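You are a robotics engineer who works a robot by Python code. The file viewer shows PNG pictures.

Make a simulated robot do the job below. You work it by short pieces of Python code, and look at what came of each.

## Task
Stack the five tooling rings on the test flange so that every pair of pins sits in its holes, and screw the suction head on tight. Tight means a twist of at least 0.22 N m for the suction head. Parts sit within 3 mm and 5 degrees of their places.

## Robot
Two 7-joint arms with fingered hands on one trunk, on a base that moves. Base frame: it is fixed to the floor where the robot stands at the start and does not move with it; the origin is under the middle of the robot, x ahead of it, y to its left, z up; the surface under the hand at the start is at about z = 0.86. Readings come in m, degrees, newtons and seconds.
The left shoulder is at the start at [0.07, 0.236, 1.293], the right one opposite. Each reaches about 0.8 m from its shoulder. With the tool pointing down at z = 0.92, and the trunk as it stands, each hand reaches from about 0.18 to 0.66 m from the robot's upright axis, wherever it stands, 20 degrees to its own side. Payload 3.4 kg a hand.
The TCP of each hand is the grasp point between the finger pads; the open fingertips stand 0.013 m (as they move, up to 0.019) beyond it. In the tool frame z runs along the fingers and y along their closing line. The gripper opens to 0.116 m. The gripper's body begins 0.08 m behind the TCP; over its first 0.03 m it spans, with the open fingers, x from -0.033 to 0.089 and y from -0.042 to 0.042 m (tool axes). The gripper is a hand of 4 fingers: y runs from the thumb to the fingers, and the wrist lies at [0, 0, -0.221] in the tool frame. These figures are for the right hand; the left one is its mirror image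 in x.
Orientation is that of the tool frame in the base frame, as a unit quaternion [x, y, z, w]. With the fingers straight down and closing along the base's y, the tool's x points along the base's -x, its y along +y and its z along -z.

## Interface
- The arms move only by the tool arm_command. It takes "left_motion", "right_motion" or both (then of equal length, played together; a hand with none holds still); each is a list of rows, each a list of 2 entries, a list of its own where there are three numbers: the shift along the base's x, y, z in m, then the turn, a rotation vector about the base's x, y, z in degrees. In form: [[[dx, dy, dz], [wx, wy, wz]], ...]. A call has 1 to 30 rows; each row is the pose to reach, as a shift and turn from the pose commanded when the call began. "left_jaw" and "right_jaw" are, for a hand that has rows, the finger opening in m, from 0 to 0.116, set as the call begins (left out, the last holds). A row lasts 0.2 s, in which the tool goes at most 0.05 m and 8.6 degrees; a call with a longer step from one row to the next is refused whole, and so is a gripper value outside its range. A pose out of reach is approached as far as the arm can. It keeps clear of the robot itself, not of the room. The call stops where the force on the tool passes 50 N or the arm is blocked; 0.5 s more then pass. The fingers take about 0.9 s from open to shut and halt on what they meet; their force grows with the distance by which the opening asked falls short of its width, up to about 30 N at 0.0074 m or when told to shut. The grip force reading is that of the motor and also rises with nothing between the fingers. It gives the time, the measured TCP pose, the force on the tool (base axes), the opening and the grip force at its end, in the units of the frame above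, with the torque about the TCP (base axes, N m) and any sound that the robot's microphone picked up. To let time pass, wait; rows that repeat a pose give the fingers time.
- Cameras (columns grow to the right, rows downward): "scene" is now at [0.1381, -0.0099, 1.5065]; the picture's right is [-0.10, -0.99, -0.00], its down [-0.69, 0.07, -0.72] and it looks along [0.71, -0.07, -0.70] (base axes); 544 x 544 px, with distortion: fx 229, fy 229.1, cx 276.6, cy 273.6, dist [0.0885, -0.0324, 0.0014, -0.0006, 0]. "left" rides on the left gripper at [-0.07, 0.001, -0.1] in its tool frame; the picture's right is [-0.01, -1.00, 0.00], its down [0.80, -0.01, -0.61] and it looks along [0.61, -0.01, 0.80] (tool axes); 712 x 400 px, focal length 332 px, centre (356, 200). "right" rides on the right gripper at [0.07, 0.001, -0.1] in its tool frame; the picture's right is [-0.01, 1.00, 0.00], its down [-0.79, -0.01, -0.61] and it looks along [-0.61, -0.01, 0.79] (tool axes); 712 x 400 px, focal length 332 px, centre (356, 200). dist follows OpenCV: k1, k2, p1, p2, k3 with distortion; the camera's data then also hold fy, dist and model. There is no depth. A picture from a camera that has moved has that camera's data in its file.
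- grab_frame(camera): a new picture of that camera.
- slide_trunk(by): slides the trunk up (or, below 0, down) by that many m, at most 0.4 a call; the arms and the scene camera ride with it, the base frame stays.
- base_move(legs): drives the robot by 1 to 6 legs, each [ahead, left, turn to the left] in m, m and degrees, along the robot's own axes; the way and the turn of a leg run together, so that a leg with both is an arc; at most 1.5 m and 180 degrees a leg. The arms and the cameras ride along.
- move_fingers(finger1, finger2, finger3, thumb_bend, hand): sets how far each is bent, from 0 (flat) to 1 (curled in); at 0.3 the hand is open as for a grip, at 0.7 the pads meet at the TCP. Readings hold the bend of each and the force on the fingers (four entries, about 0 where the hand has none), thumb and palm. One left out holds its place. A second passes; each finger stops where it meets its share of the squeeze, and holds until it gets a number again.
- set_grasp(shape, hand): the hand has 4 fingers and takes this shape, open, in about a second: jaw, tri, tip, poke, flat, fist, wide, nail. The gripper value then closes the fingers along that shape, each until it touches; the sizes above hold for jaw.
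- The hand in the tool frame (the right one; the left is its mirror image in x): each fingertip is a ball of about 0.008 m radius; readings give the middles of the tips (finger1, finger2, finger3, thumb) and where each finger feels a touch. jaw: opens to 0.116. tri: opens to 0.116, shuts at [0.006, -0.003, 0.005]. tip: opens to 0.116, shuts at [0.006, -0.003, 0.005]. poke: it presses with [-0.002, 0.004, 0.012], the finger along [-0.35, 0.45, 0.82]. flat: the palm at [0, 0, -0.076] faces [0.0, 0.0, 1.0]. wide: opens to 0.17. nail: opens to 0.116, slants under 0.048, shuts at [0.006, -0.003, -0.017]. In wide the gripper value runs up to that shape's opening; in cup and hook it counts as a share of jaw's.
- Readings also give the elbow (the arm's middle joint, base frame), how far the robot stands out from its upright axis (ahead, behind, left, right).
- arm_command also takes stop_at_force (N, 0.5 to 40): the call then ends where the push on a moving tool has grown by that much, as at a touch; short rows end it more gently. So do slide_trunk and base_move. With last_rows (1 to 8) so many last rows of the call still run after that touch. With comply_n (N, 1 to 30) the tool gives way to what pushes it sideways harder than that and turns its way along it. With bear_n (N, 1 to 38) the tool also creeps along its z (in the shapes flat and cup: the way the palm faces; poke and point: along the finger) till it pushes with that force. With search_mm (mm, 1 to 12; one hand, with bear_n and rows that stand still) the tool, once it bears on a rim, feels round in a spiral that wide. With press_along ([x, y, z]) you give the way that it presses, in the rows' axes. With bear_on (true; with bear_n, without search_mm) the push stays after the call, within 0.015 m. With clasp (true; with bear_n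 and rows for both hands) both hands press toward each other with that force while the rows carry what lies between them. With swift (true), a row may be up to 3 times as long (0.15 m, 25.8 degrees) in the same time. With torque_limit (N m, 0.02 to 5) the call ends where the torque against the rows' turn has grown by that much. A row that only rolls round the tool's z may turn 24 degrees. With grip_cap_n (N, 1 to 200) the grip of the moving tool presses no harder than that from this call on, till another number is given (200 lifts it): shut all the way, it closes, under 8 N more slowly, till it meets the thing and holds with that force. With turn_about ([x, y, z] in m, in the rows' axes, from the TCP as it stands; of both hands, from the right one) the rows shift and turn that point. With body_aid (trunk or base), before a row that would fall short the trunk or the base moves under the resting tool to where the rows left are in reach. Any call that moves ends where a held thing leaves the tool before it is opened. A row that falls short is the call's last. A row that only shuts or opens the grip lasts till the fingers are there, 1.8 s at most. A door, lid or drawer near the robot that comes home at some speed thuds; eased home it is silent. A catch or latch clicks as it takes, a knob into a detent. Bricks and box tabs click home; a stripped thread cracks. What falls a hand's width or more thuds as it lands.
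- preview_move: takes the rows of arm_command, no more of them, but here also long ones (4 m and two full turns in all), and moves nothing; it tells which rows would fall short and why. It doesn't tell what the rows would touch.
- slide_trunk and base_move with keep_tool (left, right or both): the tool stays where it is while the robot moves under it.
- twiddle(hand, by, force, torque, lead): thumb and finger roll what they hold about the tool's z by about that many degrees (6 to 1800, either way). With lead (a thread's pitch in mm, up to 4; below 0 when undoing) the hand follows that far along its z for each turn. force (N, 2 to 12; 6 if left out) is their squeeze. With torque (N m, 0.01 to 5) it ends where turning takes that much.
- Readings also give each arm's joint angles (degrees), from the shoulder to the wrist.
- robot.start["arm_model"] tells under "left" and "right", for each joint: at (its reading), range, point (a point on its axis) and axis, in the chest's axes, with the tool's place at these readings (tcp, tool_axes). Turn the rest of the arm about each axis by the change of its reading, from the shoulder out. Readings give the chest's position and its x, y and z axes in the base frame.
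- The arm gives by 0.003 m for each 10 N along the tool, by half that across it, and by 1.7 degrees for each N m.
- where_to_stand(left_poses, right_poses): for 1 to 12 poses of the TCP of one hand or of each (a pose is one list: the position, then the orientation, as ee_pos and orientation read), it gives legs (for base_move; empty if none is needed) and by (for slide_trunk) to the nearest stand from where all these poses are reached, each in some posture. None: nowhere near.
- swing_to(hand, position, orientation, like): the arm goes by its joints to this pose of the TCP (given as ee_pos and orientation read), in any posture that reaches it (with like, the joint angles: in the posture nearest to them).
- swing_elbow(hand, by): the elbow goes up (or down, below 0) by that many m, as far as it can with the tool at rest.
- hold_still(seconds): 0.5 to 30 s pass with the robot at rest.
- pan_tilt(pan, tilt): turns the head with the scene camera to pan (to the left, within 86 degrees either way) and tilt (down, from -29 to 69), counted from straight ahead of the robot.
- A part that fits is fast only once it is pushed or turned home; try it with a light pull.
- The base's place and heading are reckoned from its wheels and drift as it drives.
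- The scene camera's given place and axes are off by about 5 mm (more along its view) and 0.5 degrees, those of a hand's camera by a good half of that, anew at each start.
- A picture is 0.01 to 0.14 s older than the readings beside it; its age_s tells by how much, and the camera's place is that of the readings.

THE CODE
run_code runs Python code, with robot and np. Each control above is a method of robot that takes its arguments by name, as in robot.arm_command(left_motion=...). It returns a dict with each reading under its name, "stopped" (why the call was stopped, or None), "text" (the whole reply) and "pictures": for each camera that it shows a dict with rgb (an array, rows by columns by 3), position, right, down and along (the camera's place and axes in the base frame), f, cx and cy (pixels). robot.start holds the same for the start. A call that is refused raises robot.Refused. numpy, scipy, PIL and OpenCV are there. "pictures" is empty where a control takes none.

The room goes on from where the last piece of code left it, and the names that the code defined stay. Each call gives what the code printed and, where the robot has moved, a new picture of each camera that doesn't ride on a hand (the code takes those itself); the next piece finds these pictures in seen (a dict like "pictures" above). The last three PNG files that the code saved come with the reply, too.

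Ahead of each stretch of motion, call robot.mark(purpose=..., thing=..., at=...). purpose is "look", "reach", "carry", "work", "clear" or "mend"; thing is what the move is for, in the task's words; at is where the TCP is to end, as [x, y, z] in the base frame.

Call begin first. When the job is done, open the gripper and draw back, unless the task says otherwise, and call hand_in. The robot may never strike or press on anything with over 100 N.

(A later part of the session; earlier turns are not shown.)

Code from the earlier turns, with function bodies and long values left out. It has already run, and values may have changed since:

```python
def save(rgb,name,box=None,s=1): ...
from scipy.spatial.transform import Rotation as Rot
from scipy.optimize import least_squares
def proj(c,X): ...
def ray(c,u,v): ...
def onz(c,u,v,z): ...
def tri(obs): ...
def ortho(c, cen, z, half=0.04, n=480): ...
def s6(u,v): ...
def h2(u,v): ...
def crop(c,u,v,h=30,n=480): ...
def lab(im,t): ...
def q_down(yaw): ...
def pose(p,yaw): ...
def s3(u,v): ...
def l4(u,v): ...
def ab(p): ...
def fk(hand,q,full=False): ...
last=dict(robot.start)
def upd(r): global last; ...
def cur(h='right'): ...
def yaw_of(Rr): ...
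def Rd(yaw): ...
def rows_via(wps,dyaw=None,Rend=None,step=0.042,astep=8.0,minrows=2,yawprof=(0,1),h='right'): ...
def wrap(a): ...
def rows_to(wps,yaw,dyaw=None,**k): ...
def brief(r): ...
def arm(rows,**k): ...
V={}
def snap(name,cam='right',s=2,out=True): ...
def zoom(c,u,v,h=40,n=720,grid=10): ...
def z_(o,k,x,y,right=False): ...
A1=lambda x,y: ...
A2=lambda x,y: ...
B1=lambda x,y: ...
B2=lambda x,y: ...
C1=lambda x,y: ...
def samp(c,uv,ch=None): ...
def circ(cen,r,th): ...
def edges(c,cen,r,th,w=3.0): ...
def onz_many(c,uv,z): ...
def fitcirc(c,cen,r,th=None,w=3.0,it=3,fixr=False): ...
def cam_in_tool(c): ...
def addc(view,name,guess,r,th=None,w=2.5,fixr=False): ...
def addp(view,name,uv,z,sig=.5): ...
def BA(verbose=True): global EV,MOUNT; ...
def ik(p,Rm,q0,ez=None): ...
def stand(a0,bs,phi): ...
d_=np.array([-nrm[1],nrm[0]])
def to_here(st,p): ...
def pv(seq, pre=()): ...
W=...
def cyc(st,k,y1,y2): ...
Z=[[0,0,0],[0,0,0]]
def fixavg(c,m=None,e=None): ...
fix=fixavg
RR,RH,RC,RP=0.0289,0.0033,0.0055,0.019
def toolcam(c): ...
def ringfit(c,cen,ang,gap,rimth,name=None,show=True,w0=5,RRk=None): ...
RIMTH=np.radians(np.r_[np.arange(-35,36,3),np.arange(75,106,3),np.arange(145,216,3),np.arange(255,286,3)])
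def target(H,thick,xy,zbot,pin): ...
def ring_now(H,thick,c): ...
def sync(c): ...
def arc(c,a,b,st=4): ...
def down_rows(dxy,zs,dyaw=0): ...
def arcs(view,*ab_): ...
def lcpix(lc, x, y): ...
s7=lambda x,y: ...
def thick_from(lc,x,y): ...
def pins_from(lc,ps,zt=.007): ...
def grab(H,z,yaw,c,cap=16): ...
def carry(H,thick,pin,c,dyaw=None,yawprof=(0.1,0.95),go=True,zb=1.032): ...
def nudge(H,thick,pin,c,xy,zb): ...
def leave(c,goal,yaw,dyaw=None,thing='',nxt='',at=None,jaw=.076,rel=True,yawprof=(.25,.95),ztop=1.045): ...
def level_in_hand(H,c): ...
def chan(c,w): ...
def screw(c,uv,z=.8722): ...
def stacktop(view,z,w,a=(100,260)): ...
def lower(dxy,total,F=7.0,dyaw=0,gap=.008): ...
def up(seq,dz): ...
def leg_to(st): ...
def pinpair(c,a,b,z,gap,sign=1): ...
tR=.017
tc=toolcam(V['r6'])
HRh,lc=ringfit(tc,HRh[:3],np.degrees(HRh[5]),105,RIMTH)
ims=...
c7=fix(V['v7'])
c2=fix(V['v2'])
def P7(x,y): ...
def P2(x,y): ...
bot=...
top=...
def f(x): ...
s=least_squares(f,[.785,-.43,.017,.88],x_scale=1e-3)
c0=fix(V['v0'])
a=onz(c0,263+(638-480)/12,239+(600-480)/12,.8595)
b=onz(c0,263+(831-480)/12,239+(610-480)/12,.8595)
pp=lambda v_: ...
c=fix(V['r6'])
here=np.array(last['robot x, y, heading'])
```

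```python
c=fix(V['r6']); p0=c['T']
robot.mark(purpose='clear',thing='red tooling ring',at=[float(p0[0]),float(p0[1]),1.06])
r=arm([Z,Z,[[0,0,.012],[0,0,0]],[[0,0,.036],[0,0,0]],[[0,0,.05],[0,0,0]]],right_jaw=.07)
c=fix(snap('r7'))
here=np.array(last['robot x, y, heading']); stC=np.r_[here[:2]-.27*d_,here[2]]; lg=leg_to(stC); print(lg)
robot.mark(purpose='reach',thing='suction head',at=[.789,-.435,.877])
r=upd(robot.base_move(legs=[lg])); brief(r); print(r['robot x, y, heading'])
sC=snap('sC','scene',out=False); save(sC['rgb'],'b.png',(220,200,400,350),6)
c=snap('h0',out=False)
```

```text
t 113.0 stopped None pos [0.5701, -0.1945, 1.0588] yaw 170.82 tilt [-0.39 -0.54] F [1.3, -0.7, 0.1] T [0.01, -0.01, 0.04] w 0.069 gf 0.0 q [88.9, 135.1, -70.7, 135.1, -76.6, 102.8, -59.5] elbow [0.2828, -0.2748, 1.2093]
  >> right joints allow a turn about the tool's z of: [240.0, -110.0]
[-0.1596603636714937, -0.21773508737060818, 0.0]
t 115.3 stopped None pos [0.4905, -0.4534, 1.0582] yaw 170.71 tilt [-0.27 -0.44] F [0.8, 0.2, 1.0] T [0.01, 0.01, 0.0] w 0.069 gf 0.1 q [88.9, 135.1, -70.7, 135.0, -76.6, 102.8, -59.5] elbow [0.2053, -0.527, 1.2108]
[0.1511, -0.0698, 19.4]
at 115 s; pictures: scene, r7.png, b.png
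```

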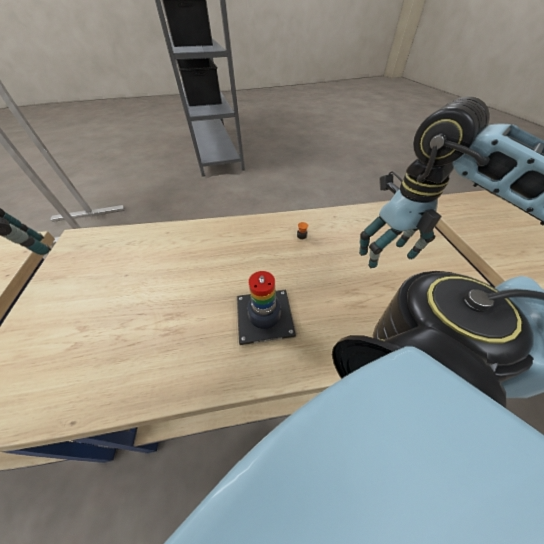

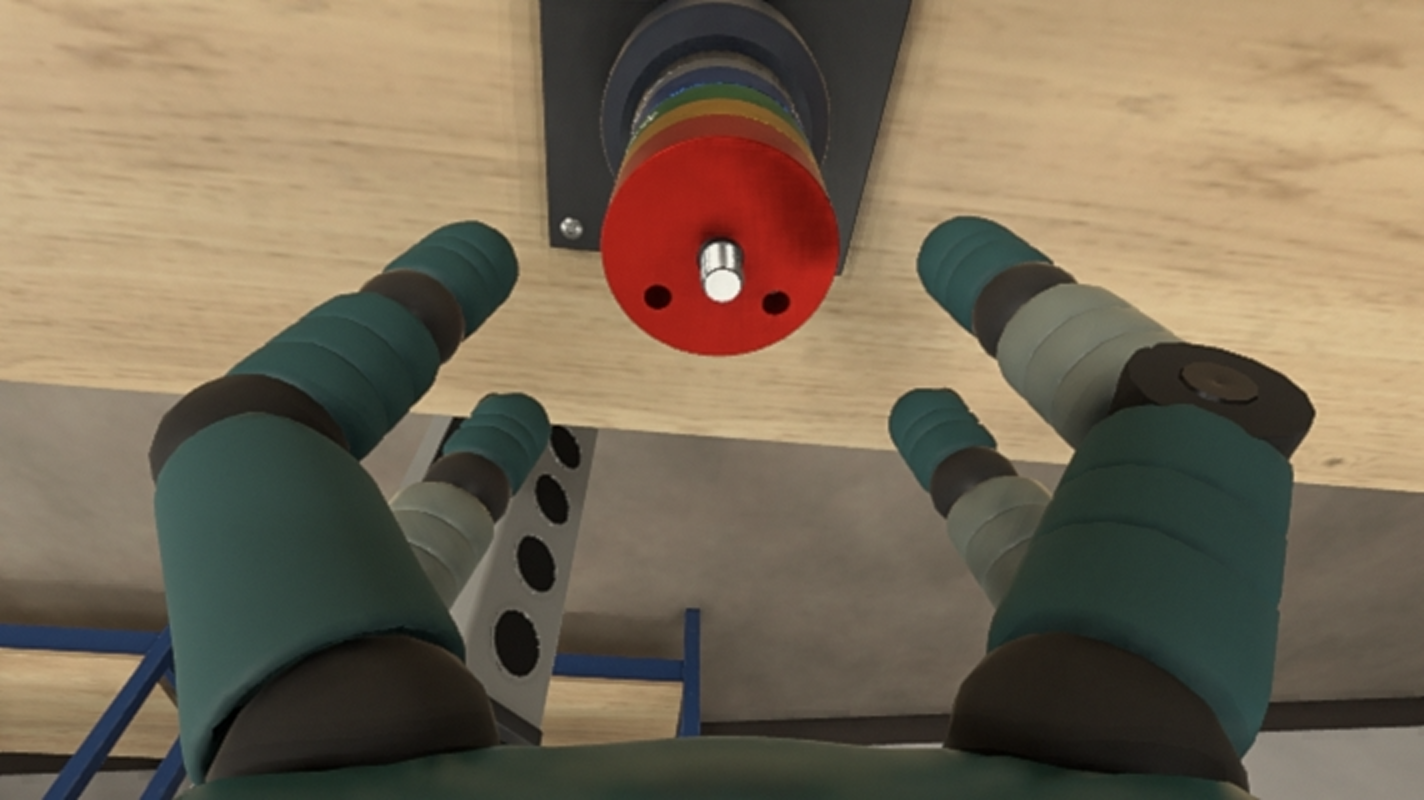

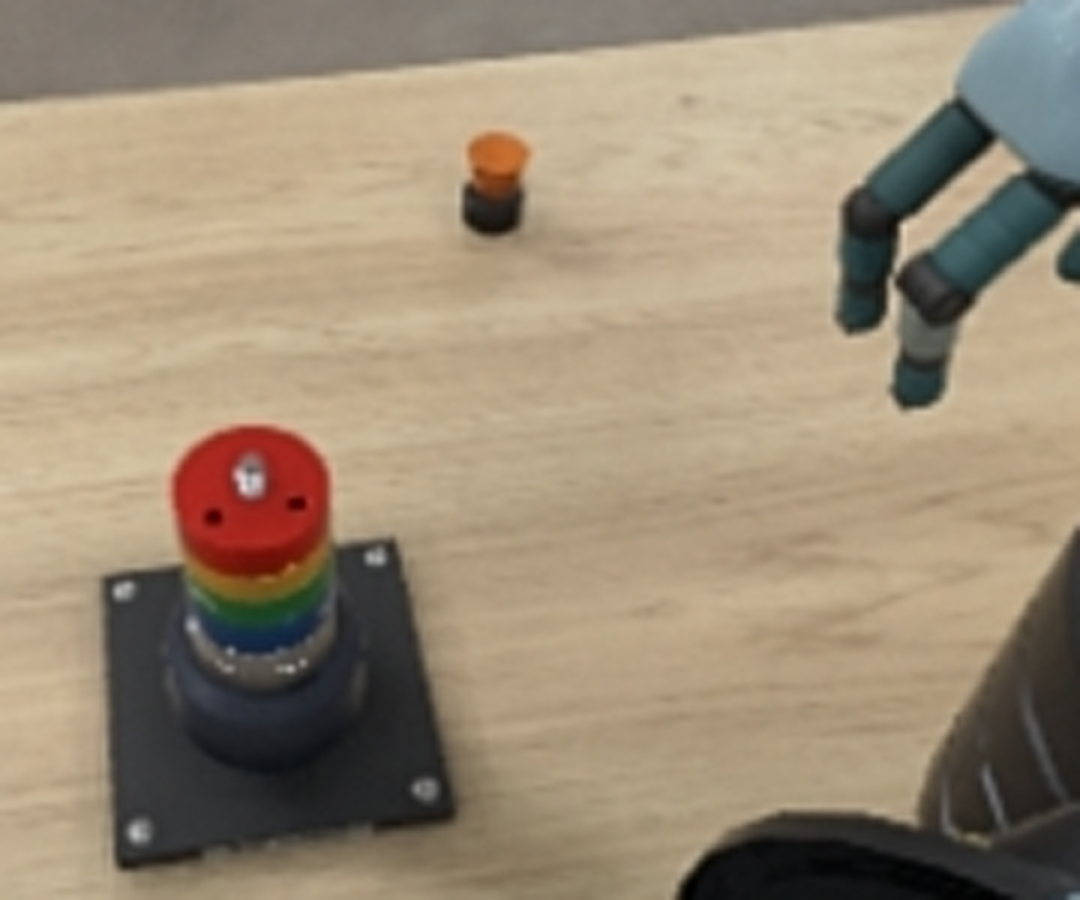

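```python
s6c=lambda x,y:(220+(x+.5)/6-.5,200+(y+.5)/6-.5)
scC=np.array([onz(sC,*s6c(*p),.8715) for p in [(124,590),(376,556),(427,789),(140,831)]]); cC=scC.mean(0)
sA=V['sA']; scA=np.array([onz(sA,*s7(*p),.8715) for p in [(219,553),(510,573),(498,845),(167,820)]]); cA=scA.mean(0)
oA=np.array([.5682,-.1977,.8715])-cA; oC=Rot.from_euler('z',19.4-33.7,degrees=True).apply(oA); print(cA,cC,oA,cC+oC)
hd=onz(sC,*s6c(498,150),.923)+oC; print(hd,onz(sA,*s7(768,131),.923)+oA, onz(sC,*s6c(493,218),.8595)+oC)
POST=(cC+oC)[:2]
c=fix(V['h0']); sync(c); p0=cur()[0]; goal=np.array([hd[0],hd[1],.965])
rows=rows_to([p0+(goal-p0)*[.55,.55,.2],goal],225)
pr=robot.preview_move(right_motion=rows+[[[*rows[-1][0][:2],rows[-1][0][2]-.092],rows[-1][1]]])['text'].split('\n')[0]; print(len(rows),pr); assert pr.startswith('every')
r=arm(rows,right_jaw=.056); c=fix(snap('h1')); print(c['T'])
```

```text
[ 0.5645 -0.1938  0.8715] [ 0.5649 -0.1922  0.8715] [ 0.0037 -0.0039  0.    ] [ 0.5674 -0.1969  0.8715]
[ 0.7917 -0.4333  0.923 ] [ 0.7916 -0.4357  0.923 ] [ 0.8058 -0.4443  0.8595]
10 every row is in reach
t 117.9 stopped None pos [0.793, -0.43, 0.9665] yaw -135.08 tilt [-0.15  0.06] F [0.3, 0.1, 1.0] T [0.0, -0.02, 0.01] w 0.0557 gf 0.0 q [73.9, 71.2, -68.9, 65.3, -97.2, 93.1, -122.3] elbow [0.4892, -0.4672, 1.1742]
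  >> right joints allow a turn about the tool's z of: [290.0, -50.0]
[ 0.7931 -0.4314  0.9666]
at 118 s; pictures: scene, h1.png
```

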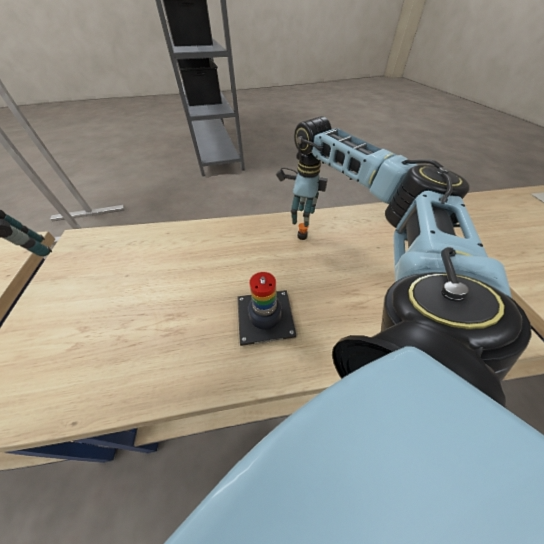

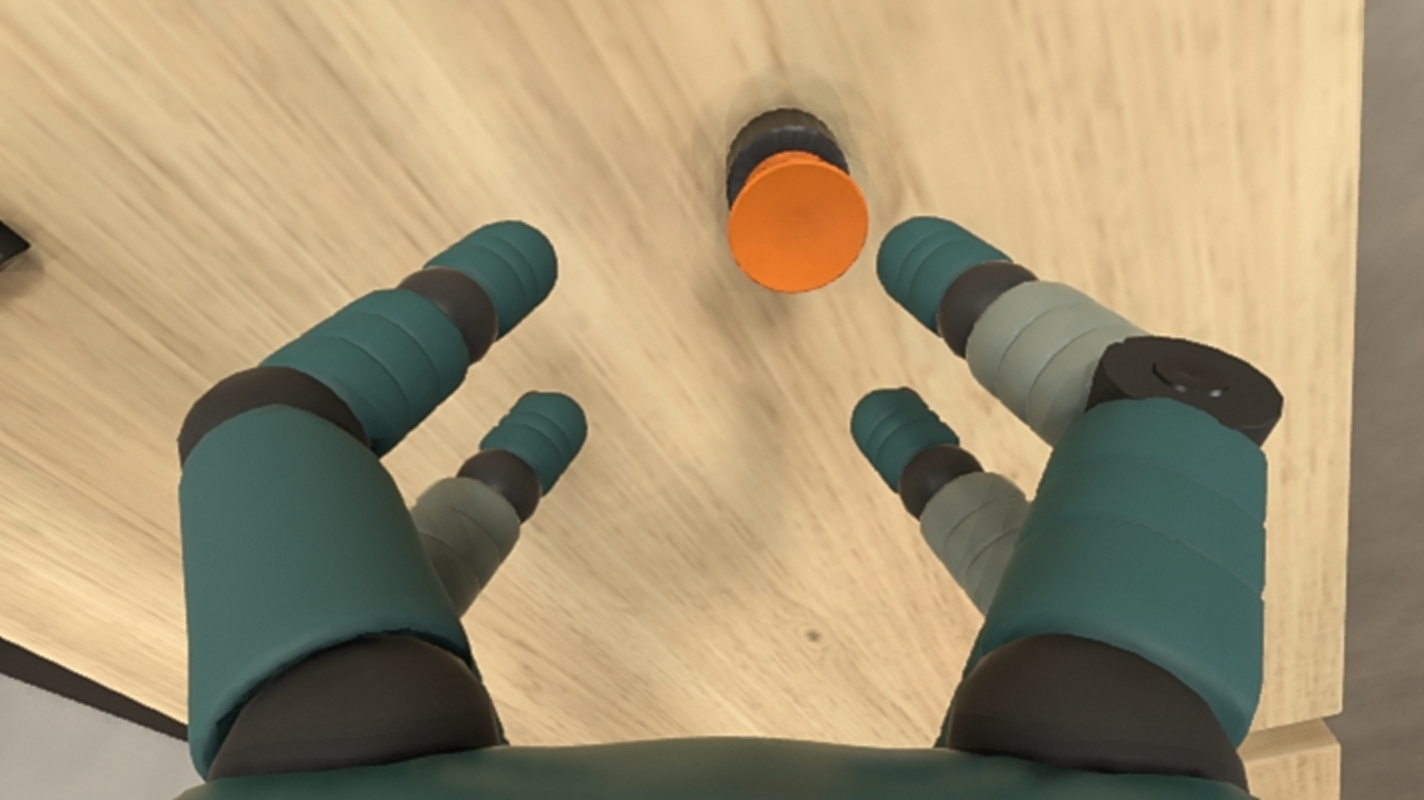

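```python
g=onz(c,*h2(785,165),.8595); print(g)
nb=fitcirc(c,g,.017,th=arc('h1',125,235,3),w=5,it=4,fixr=True); print('nut bottom',nb[:3])
for z in [.9,.905,.91,.915]:
    print(z,fitcirc(chan(c,[1,-.3,-.7]),onz(c,*h2(798,228),z),.017,th=arc('h1',-135,135,4),w=4)[:3])
im=zoom(c,397,100,55,880).copy(); save(im,'a.png')
def f(x):
    return [ (np.linalg.norm(onz(c,*p,.8595)[:2]-x[:2])-x[2]) for c,p in bot]+[np.linalg.norm(onz(c,*p,x[3])[:2]-x[:2])-x[2] for c,p in top]
s=least_squares(lambda x:np.array(f(x))*1e3,[.807,-.438,.017,.878],x_scale=1e-3); print(s.x,np.abs(s.fun).mean())
```

```text
[ 0.8103 -0.4448  0.8595]
nut bottom (array([ 0.8097, -0.4444,  0.8595]), 0.017, np.float64(0.0925540234748834))
0.9 (array([ 0.8077, -0.4473,  0.9   ]), np.float64(0.018585829089544828), np.float64(0.028704663530743427))
0.905 (array([ 0.8088, -0.4453,  0.905 ]), np.float64(0.01803096851506647), np.float64(0.0273213575060563))
0.91 (array([ 0.8099, -0.4433,  0.91  ]), np.float64(0.017475425171042253), np.float64(0.026551004481446122))
0.915 (array([ 0.8109, -0.4413,  0.915 ]), np.float64(0.016920589410686335), np.float64(0.025894766838906874))
zoom origin 342 45 scale 8.0
[ 0.8115 -0.4371  0.0176  0.8774] 0.8315660800679413
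at 118 s; pictures: a.png
```

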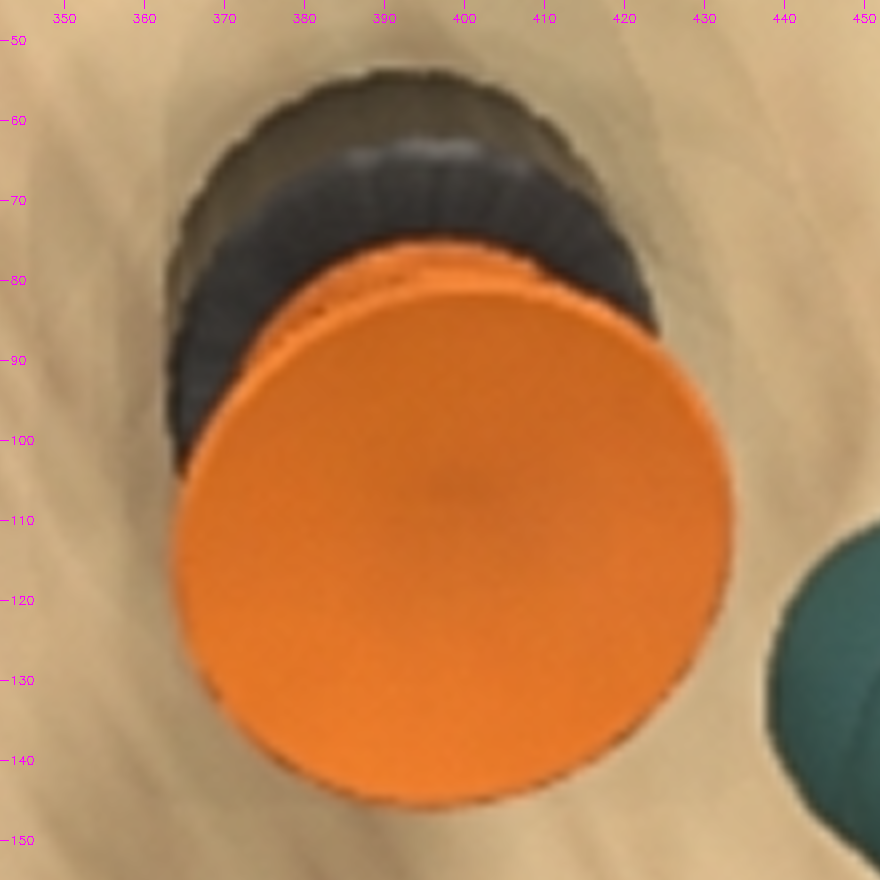

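```python
HD=np.array([.8095,-.4446]); sync(c)
robot.mark(purpose='reach',thing='suction head',at=[.8095,-.4446,.8755])
rows=rows_to([[*HD,.935],[*HD,.9],[*HD,.8757]],225,step=.02)
pr=robot.preview_move(right_motion=rows)['text'].split('\n')[0]; print(len(rows),pr); assert pr.startswith('every')
r=arm(rows); c=fix(snap('h2')); print(c['T'])
print(fitcirc(c,[*HD,.8595],.0175,th=arc('h2',125,235,3),w=6,it=4,fixr=True)[:3])
print(fitcirc(chan(c,[1,-.3,-.7]),[*HD,.907],.0178,th=arc('h2',-135,135,4),w=8)[:3])
```

```text
7 every row is in reach
t 119.8 stopped None pos [0.8117, -0.4437, 0.875] yaw -135.23 tilt [0. 0.] F [0.0, -0.3, -0.8] T [-0.04, 0.01, 0.01] w 0.0557 gf 0.0 q [65.8, 63.5, -70.6, 50.7, -96.7, 81.2, -129.4] elbow [0.5039, -0.4442, 1.1475]
  >> right joints allow a turn about the tool's z of: [300.0, -40.0]
[ 0.8104 -0.4455  0.8753]
(array([ 0.8092, -0.446 ,  0.8595]), 0.0175, np.float64(0.09585379042878484))
(array([ 0.8093, -0.446 ,  0.907 ]), np.float64(0.01776385785700883), np.float64(0.06436826294396042))
at 120 s; pictures: scene, h2.png
```

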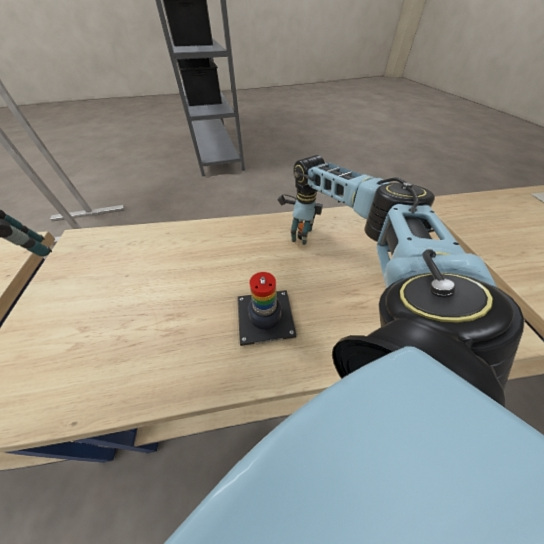

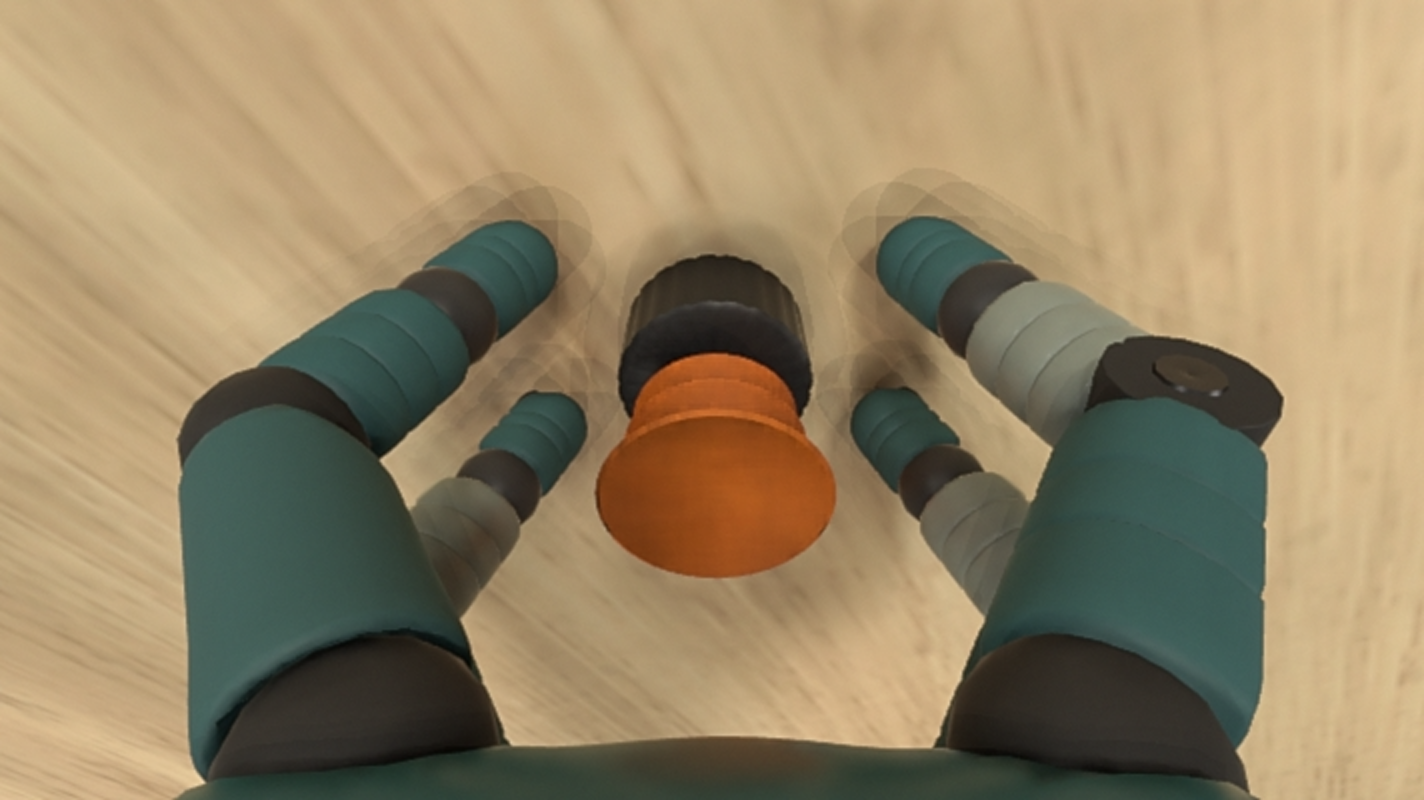

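```python
r=arm([[[-.0011,-.0004,0],[0,0,0]]]*2,right_jaw=0.0,grip_cap_n=14); print(r['right_finger forces'],r['right_fingertips'],r.get('right_touch'))
c=fix(snap('h3')); print(c['T'])
```

```text
t 120.8 stopped None pos [0.808, -0.4441, 0.8749] yaw -135.23 tilt [0. 0.] F [-0.4, -0.2, 0.1] T [0.03, 0.01, 0.0] w 0.0348 gf 0.0 q [65.5, 64.0, -70.6, 51.5, -96.6, 81.0, -129.1] elbow [0.5047, -0.4481, 1.1491]
  >> right joints allow a turn about the tool's z of: [300.0, -40.0]
[0.0, 0.1, 0.0, 0.0, 0.0, 0.1] [[0.0189, 0.0259, 0.0052], [-0.0187, 0.0236, 0.0052], [-0.0192, -0.0241, 0.0048], [0.0183, -0.0257, 0.0045]] None
[ 0.808  -0.4453  0.8748]
at 121 s; pictures: scene, h3.png
```

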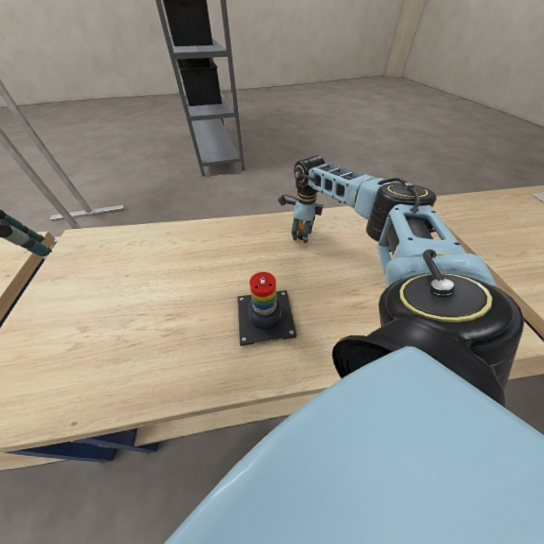

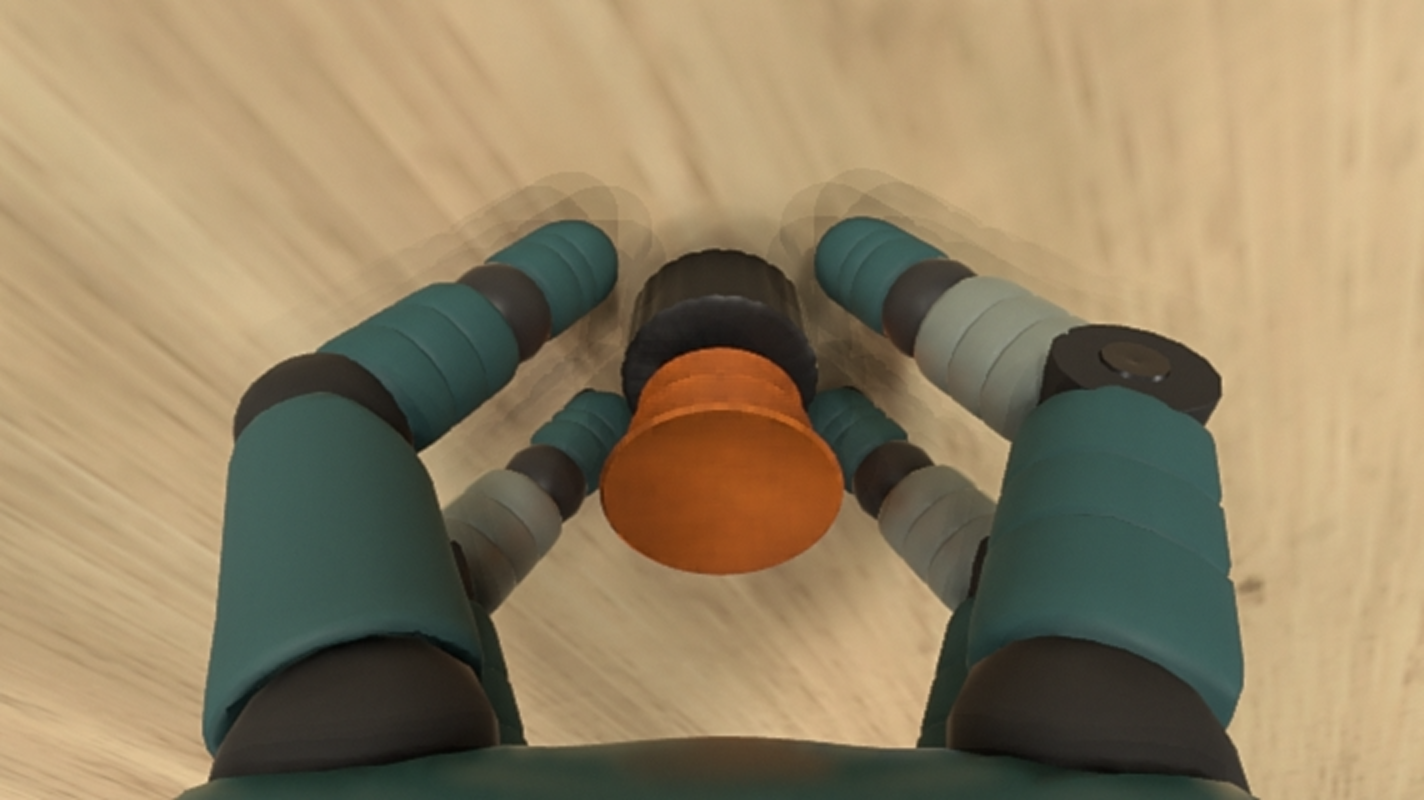

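```python
r=arm([Z],right_jaw=0.0,grip_cap_n=14); print(r['right_finger forces'],r['right_fingertips'],r.get('right_touch'))
c=fix(snap('h4')); print(c['T'],last['right_width'],last['right_finger forces'])
```

```text
t 122.2 stopped None pos [0.808, -0.4441, 0.8748] yaw -135.23 tilt [0. 0.] F [-0.2, -0.6, 0.7] T [-0.03, 0.0, 0.01] w 0.0156 gf 13.8 q [65.5, 64.0, -70.6, 51.5, -96.6, 81.0, -129.1] elbow [0.5047, -0.4481, 1.1491]
  >> right joints allow a turn about the tool's z of: [300.0, -40.0]
[15.0, 11.0, 13.3, 0.0, 11.3, 0.0] [[0.0186, 0.0126, 0.004], [-0.0182, 0.0111, 0.0025], [-0.0189, -0.0145, 0.0041], [0.0201, -0.0133, 0.0029]] [[0.0151, 0.0095, 0.0035], [-0.0143, 0.0082, 0.0029], [-0.0144, -0.0119, 0.0038], [0.016, -0.0109, 0.0027]]
[ 0.808  -0.4453  0.8747] 0.0156 [15.0, 11.0, 13.3, 0.0, 11.3, 0.0]
at 122 s; pictures: scene, h4.png
```

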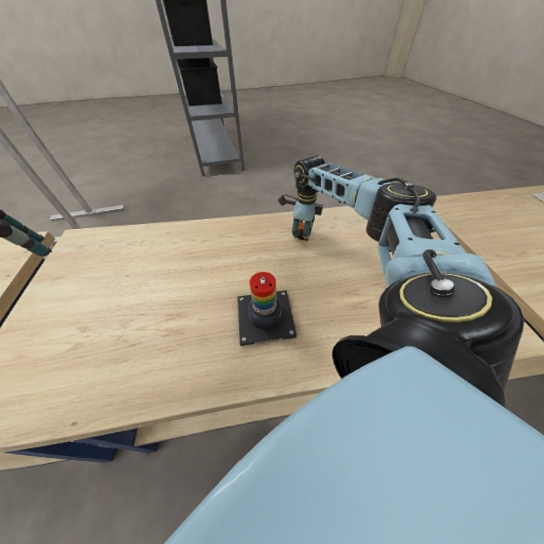

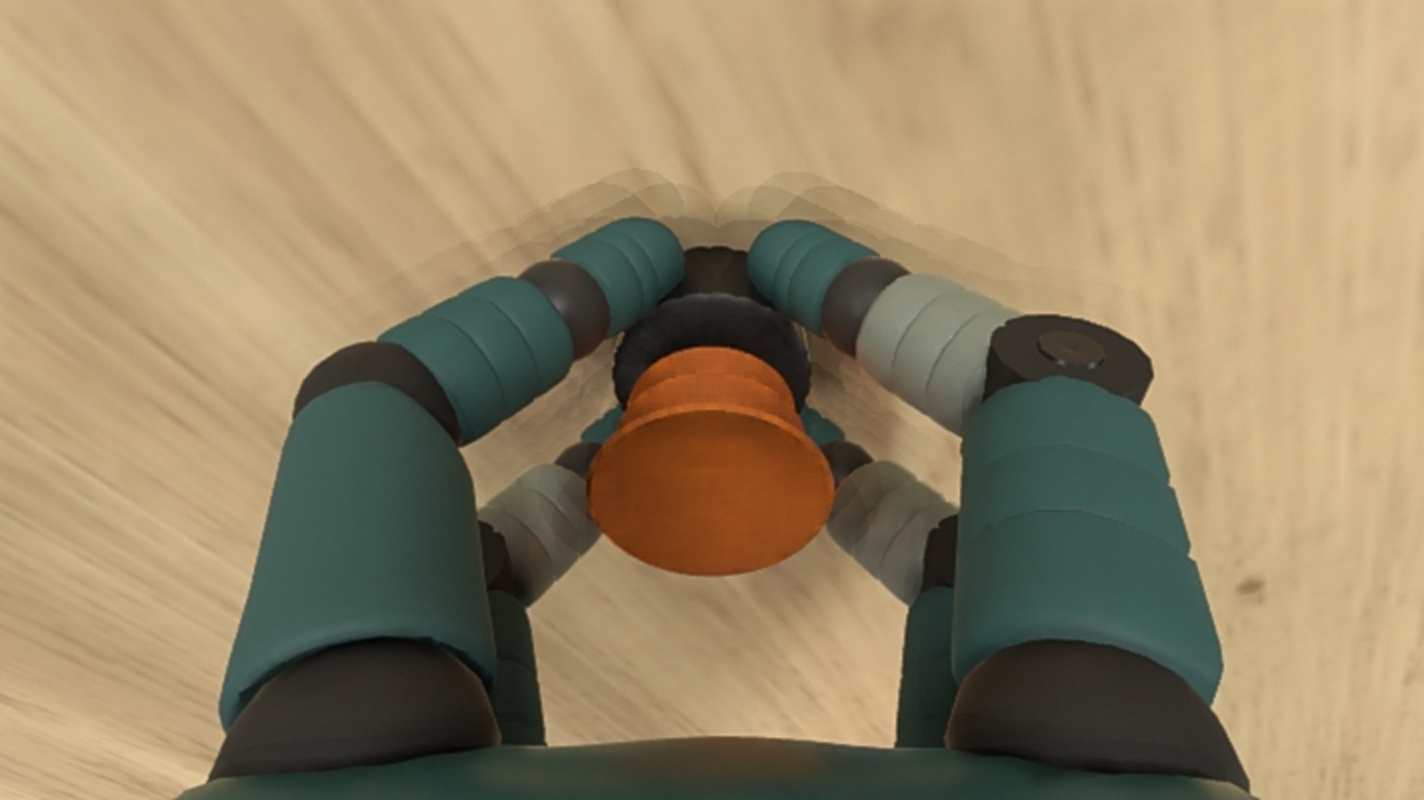

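```python
def headfit(view,zb=-.0153):
    tc=toolcam(V[view]); oc=chan(tc,[1,-.3,-.7])
    ce,rr,res,e=fitcirc(oc,[0,-.0005,zb+.0475],.0178,th=np.radians(np.r_[-125:126:4]),w=7,it=4)
    k=.01776/rr; cup=tc['position']+(ce-tc['position'])*k
    nt,r2,res2,_=fitcirc(tc,[ce[0],ce[1],cup[2]-.0285],.0175,th=np.radians(np.r_[80:106:3,160:201:3,255:281:3]),w=4,fixr=True)
    nb,r3,res3,_=fitcirc(tc,[ce[0],ce[1],cup[2]-.0475],.0175,th=np.radians(np.r_[164:197:2]),w=4,fixr=True)
    print('cup',cup,round(rr,5),'nut top',nt,round(res2,3),'nut bottom',nb,round(res3,3)); return cup,nt,nb
print('before grip'); headfit('h3'); cup,nt,nb=headfit('h4')
tp=np.array(last['right_fingertips']); s=least_squares(lambda p:np.linalg.norm(tp[:,:2]-p[:2],axis=1)-p[2],[0,0,.023]); print('tips centre (tool)',s.x)
sync(c); p0=cur()[0]
for yw in [300,305,310,315,320]:
    print(yw,robot.preview_move(right_motion=[[[0,0,.12],[0,0,10]],[[*(POST-p0[:2]),1.046-p0[2]],[0,0,yw-225]],[[*(POST-p0[:2]),1.03-p0[2]],[0,0,yw-225]]])['text'].split('\n')[0][:120])
```

```text
before grip
cup [-0.0007  0.0003  0.0326] 0.01787 nut top [-0.001   0.0003  0.0041] 0.123 nut bottom [-0.0003  0.0003 -0.0149] 0.076
cup [-0.0017 -0.0013  0.0337] 0.01816 nut top [-0.002  -0.0011  0.0052] 0.101 nut bottom [-0.0014 -0.0012 -0.0138] 0.11
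tips centre (tool) [ 0.0005 -0.0018  0.0229]
300 every row is in reach
305 every row is in reach
310 every row is in reach
315 every row is in reach
320 every row is in reach
at 122 s; pictures: scene
```

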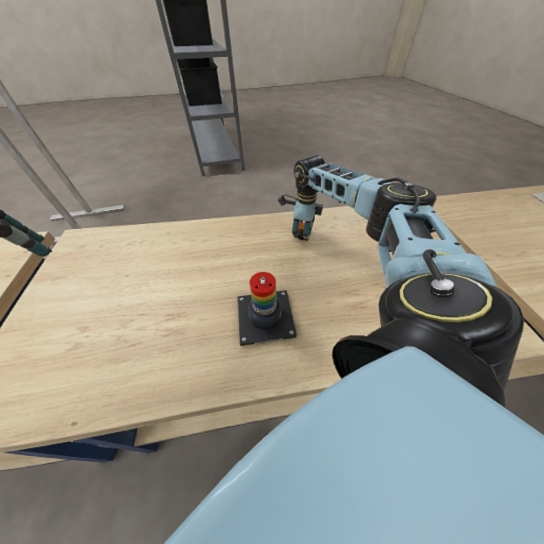

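```python
HH=np.array([-.0005,-.0014,-.0153,0,0,0.])
robot.mark(purpose='carry',thing='suction head',at=[float(POST[0]),float(POST[1]),1.037])
r=carry(HH,0,318,c,dyaw=93,yawprof=(.2,.97),zb=1.034)
c=fix(snap('h5')); print(ring_now(HH,0,c)); headfit('h5'); print(last['right_fingertips'],last['right_finger forces'])
ce=stacktop('h5',1.0095,[1,-.5,-.5],(110,250))
```

```text
18 93.10876113606918 [ 0.5687 -0.1962  1.0493] every row is in reach
t 126.5 stopped None pos [0.5695, -0.1927, 1.0508] yaw -41.94 tilt [-0.28  0.23] F [0.8, 0.0, -0.6] T [0.02, -0.03, -0.02] w 0.0154 gf 14.1 q [76.2, 73.1, -60.3, 132.0, -81.7, 104.7, -149.5] elbow [0.4805, -0.4763, 1.1904]
  >> right joints allow a turn about the tool's z of: [320.0, -20.0]
(array([ 0.5689, -0.1948,  1.0349]), np.float64(318.1370793542565), array([ 0.2447, -0.1846]))
cup [-0.0022 -0.0003  0.0344] 0.01835 nut top [-0.0012 -0.0008  0.0059] 0.208 nut bottom [-0.0018 -0.0009 -0.0131] 0.069
[[0.0186, 0.0126, 0.004], [-0.0182, 0.0111, 0.0025], [-0.0179, -0.0124, 0.0037], [0.0201, -0.0133, 0.0029]] [16.8, 12.9, 17.0, 0.0, 15.1, 0.0]
stack top [ 0.5699 -0.1961  1.0095] 0.02947 0.042
at 126 s; pictures: scene, h5.png
```

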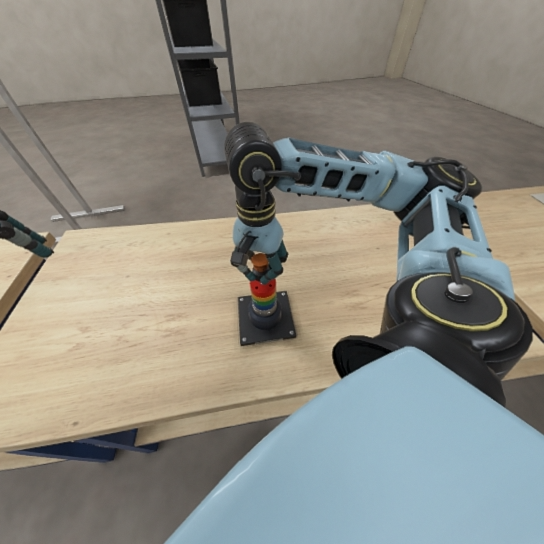

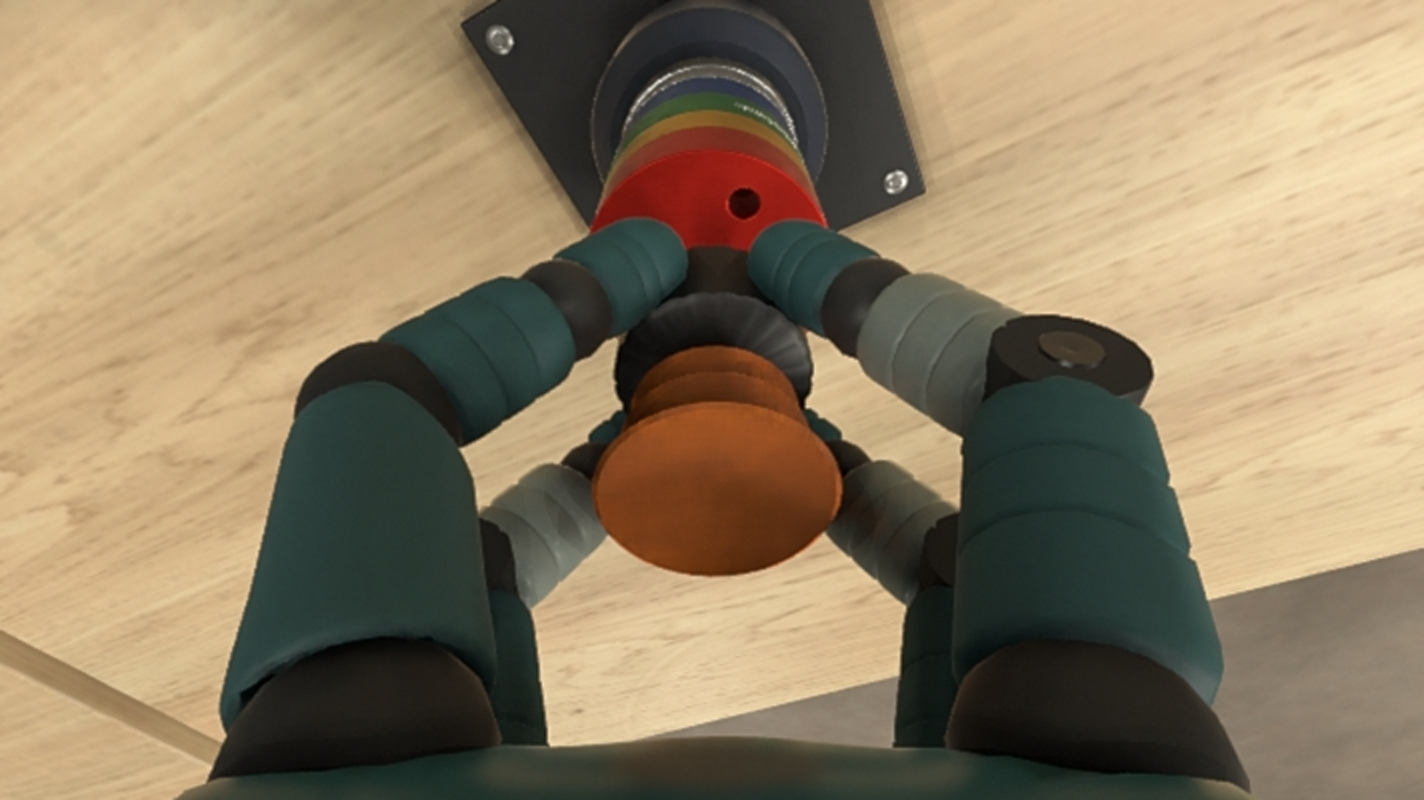

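```python
c7_=fix(V['r7']); HRw,lc=ringfit(c7_,[.5686,-.1964,1.0095],164,105,arcs('r7',(0,360)),w0=3,show=False)
for z in [1.023,1.024]: print('post top',fitcirc(c7_,onz(c7_,*h2(722,286),z),.0043,w=2.5)[:3])
print('post top rel. ring',onz(c7_,*proj(c7_,fitcirc(c7_,onz(c7_,*h2(722,286),1.0235),.0043,w=2.5)[0]),HRw[2]+.0138)-HRw[:3])
ce=fitcirc(chan(c,[1,-.5,-.5]),[*POST,1.0095],.0291,th=arc('h5',115,245,3),w=4,fixr=True); print('red rim',ce[:3])
ho=fitcirc(c,onz(c,*h2(745,203),1.0095),RH,w=3); a_=np.radians(164-52.5); print('hole',ho[:3],ho[0][:2]-RP*np.array([np.cos(a_),np.sin(a_)]))
a=screw(c,h2(499,39),.8705); b=screw(c,h2(896,182),.8705); print('screws',(a+b)/2,np.linalg.norm(a-b))
HH[:2]=[-.0004,-.0009]; print(ring_now(HH,0,c))
```

```text
ring centre [ 0.5689 -0.1966  1.0094] tilt(rx,ry) [-0.14 -0.15] angle 166.90 rp 0.0191 res 0.065
post top (array([ 0.5685, -0.1969,  1.023 ]), np.float64(0.004073767111150915), np.float64(0.038886883785509314))
post top (array([ 0.5691, -0.1969,  1.024 ]), np.float64(0.004043922983606197), np.float64(0.038746893708669225))
post top rel. ring [-0.0003 -0.0003  0.0138]
red rim (array([ 0.5696, -0.1958,  1.0095]), 0.0291, np.float64(0.03532591287781946))
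hole (array([ 0.5619, -0.1785,  1.0095]), np.float64(0.003438103858721633), np.float64(0.04265899755477305)) [ 0.5688 -0.1961]
screws [ 0.5688 -0.1957  0.8705] 0.16624292829255735
(array([ 0.5693, -0.1945,  1.0349]), np.float64(318.1370793542565), array([ 0.2447, -0.1846]))
at 126 s; pictures: none, as the robot has not moved
```

```python
r=arm(down_rows((-.0003,-.0016),[.003,.006]))
c=fix(snap('h6',out=False)); pn=ring_now(HH,0,c)[0]; print(pn)
ce=fitcirc(chan(c,[1,-.5,-.5]),[*POST,1.0095],.0291,th=arc('h6',120,240,3),w=4,fixr=True); print('red rim',ce[:3])
d=ce[0][:2]+[-.0005,-.0003]-pn[:2]; print('offset',d)
```

```text
t 127.6 stopped None pos [0.5691, -0.1973, 1.044] yaw -41.94 tilt [-0.28  0.23] F [0.9, 0.5, -0.2] T [-0.01, -0.03, 0.06] w 0.0153 gf 14.0 q [75.3, 74.2, -60.6, 132.6, -82.4, 103.7, -150.2] elbow [0.4801, -0.4769, 1.1915]
  >> right joints allow a turn about the tool's z of: [320.0, -20.0]
[ 0.5686 -0.198   1.0288]
red rim (array([ 0.569 , -0.1966,  1.0095]), 0.0291, np.float64(0.0351647067419001))
offset [-0.0001  0.0011]
at 128 s; pictures: scene
```

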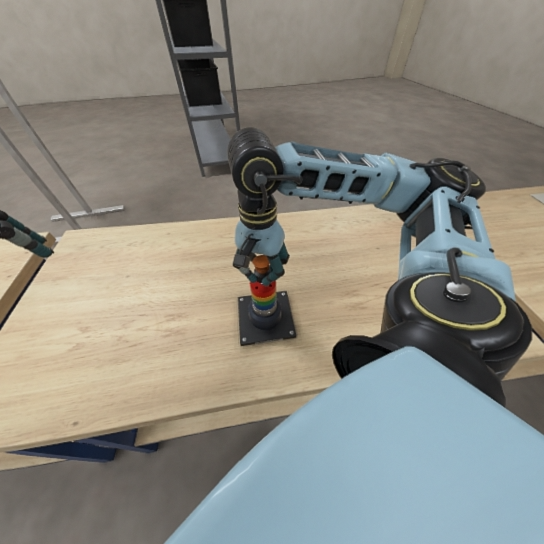

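```python
r=arm(down_rows((0,.0006),[.002,.004,.0055,.007,.0085,.010,.012,.014,.016,.018,.020]),stop_at_force=3.5); print(r['right_finger forces'],r['right_fingertips'])
c=fix(snap('h7')); pn=ring_now(HH,0,c)[0]; print(pn); headfit('h7')
ce=fitcirc(chan(c,[1,-.5,-.5]),[*POST,1.0095],.0291,th=arc('h7',135,225,3),w=4,fixr=True); print('red rim',ce[:3])
d=ce[0][:2]+[-.0005,-.0003]-pn[:2]; print('offset',d)
s_=snap('sH7','scene',out=False); save(s_['rgb'],'b.png',(225,235,305,325),9)
```

```text
t 130.1 stopped stopped in row 10 (right hand): the force on the tool changed by as much as was asked; the commanded pose now lies on the row's line, as far along as the tool got pos [0.5692, -0.196, 1.0305] yaw -41.94 tilt [-0.28  0.23] F [-1.3, 0.4, -0.7] T [0.01, -0.05, -0.01] w 0.0148 gf 14.0 q [73.5, 74.5, -61.5, 133.0, -84.5, 102.0, -150.4] elbow [0.4767, -0.4794, 1.1864]
  >> right joints allow a turn about the tool's z of: [320.0, -20.0]
  >> stopped in row 10 (right hand): the force on the tool changed by as much as was asked; the commanded pose now lies on the row's line, as far along as the tool got
[17.4, 13.5, 18.8, 0.0, 17.8, 0.0] [[0.0186, 0.0126, 0.004], [-0.0182, 0.01, 0.0038], [-0.0198, -0.0132, 0.0044], [0.0193, -0.0135, 0.0036]]
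[ 0.5686 -0.1963  1.0158]
cup [-0.0025 -0.001   0.0344] 0.01833 nut top [-0.0013 -0.001   0.0059] 0.282 nut bottom [-0.0021 -0.0008 -0.0131] 0.08
red rim (array([ 0.5685, -0.1959,  1.0095]), 0.0291, np.float64(0.03297576022128629))
offset [-0.0006  0.0001]
at 130 s; pictures: scene, h7.png, b.png
```

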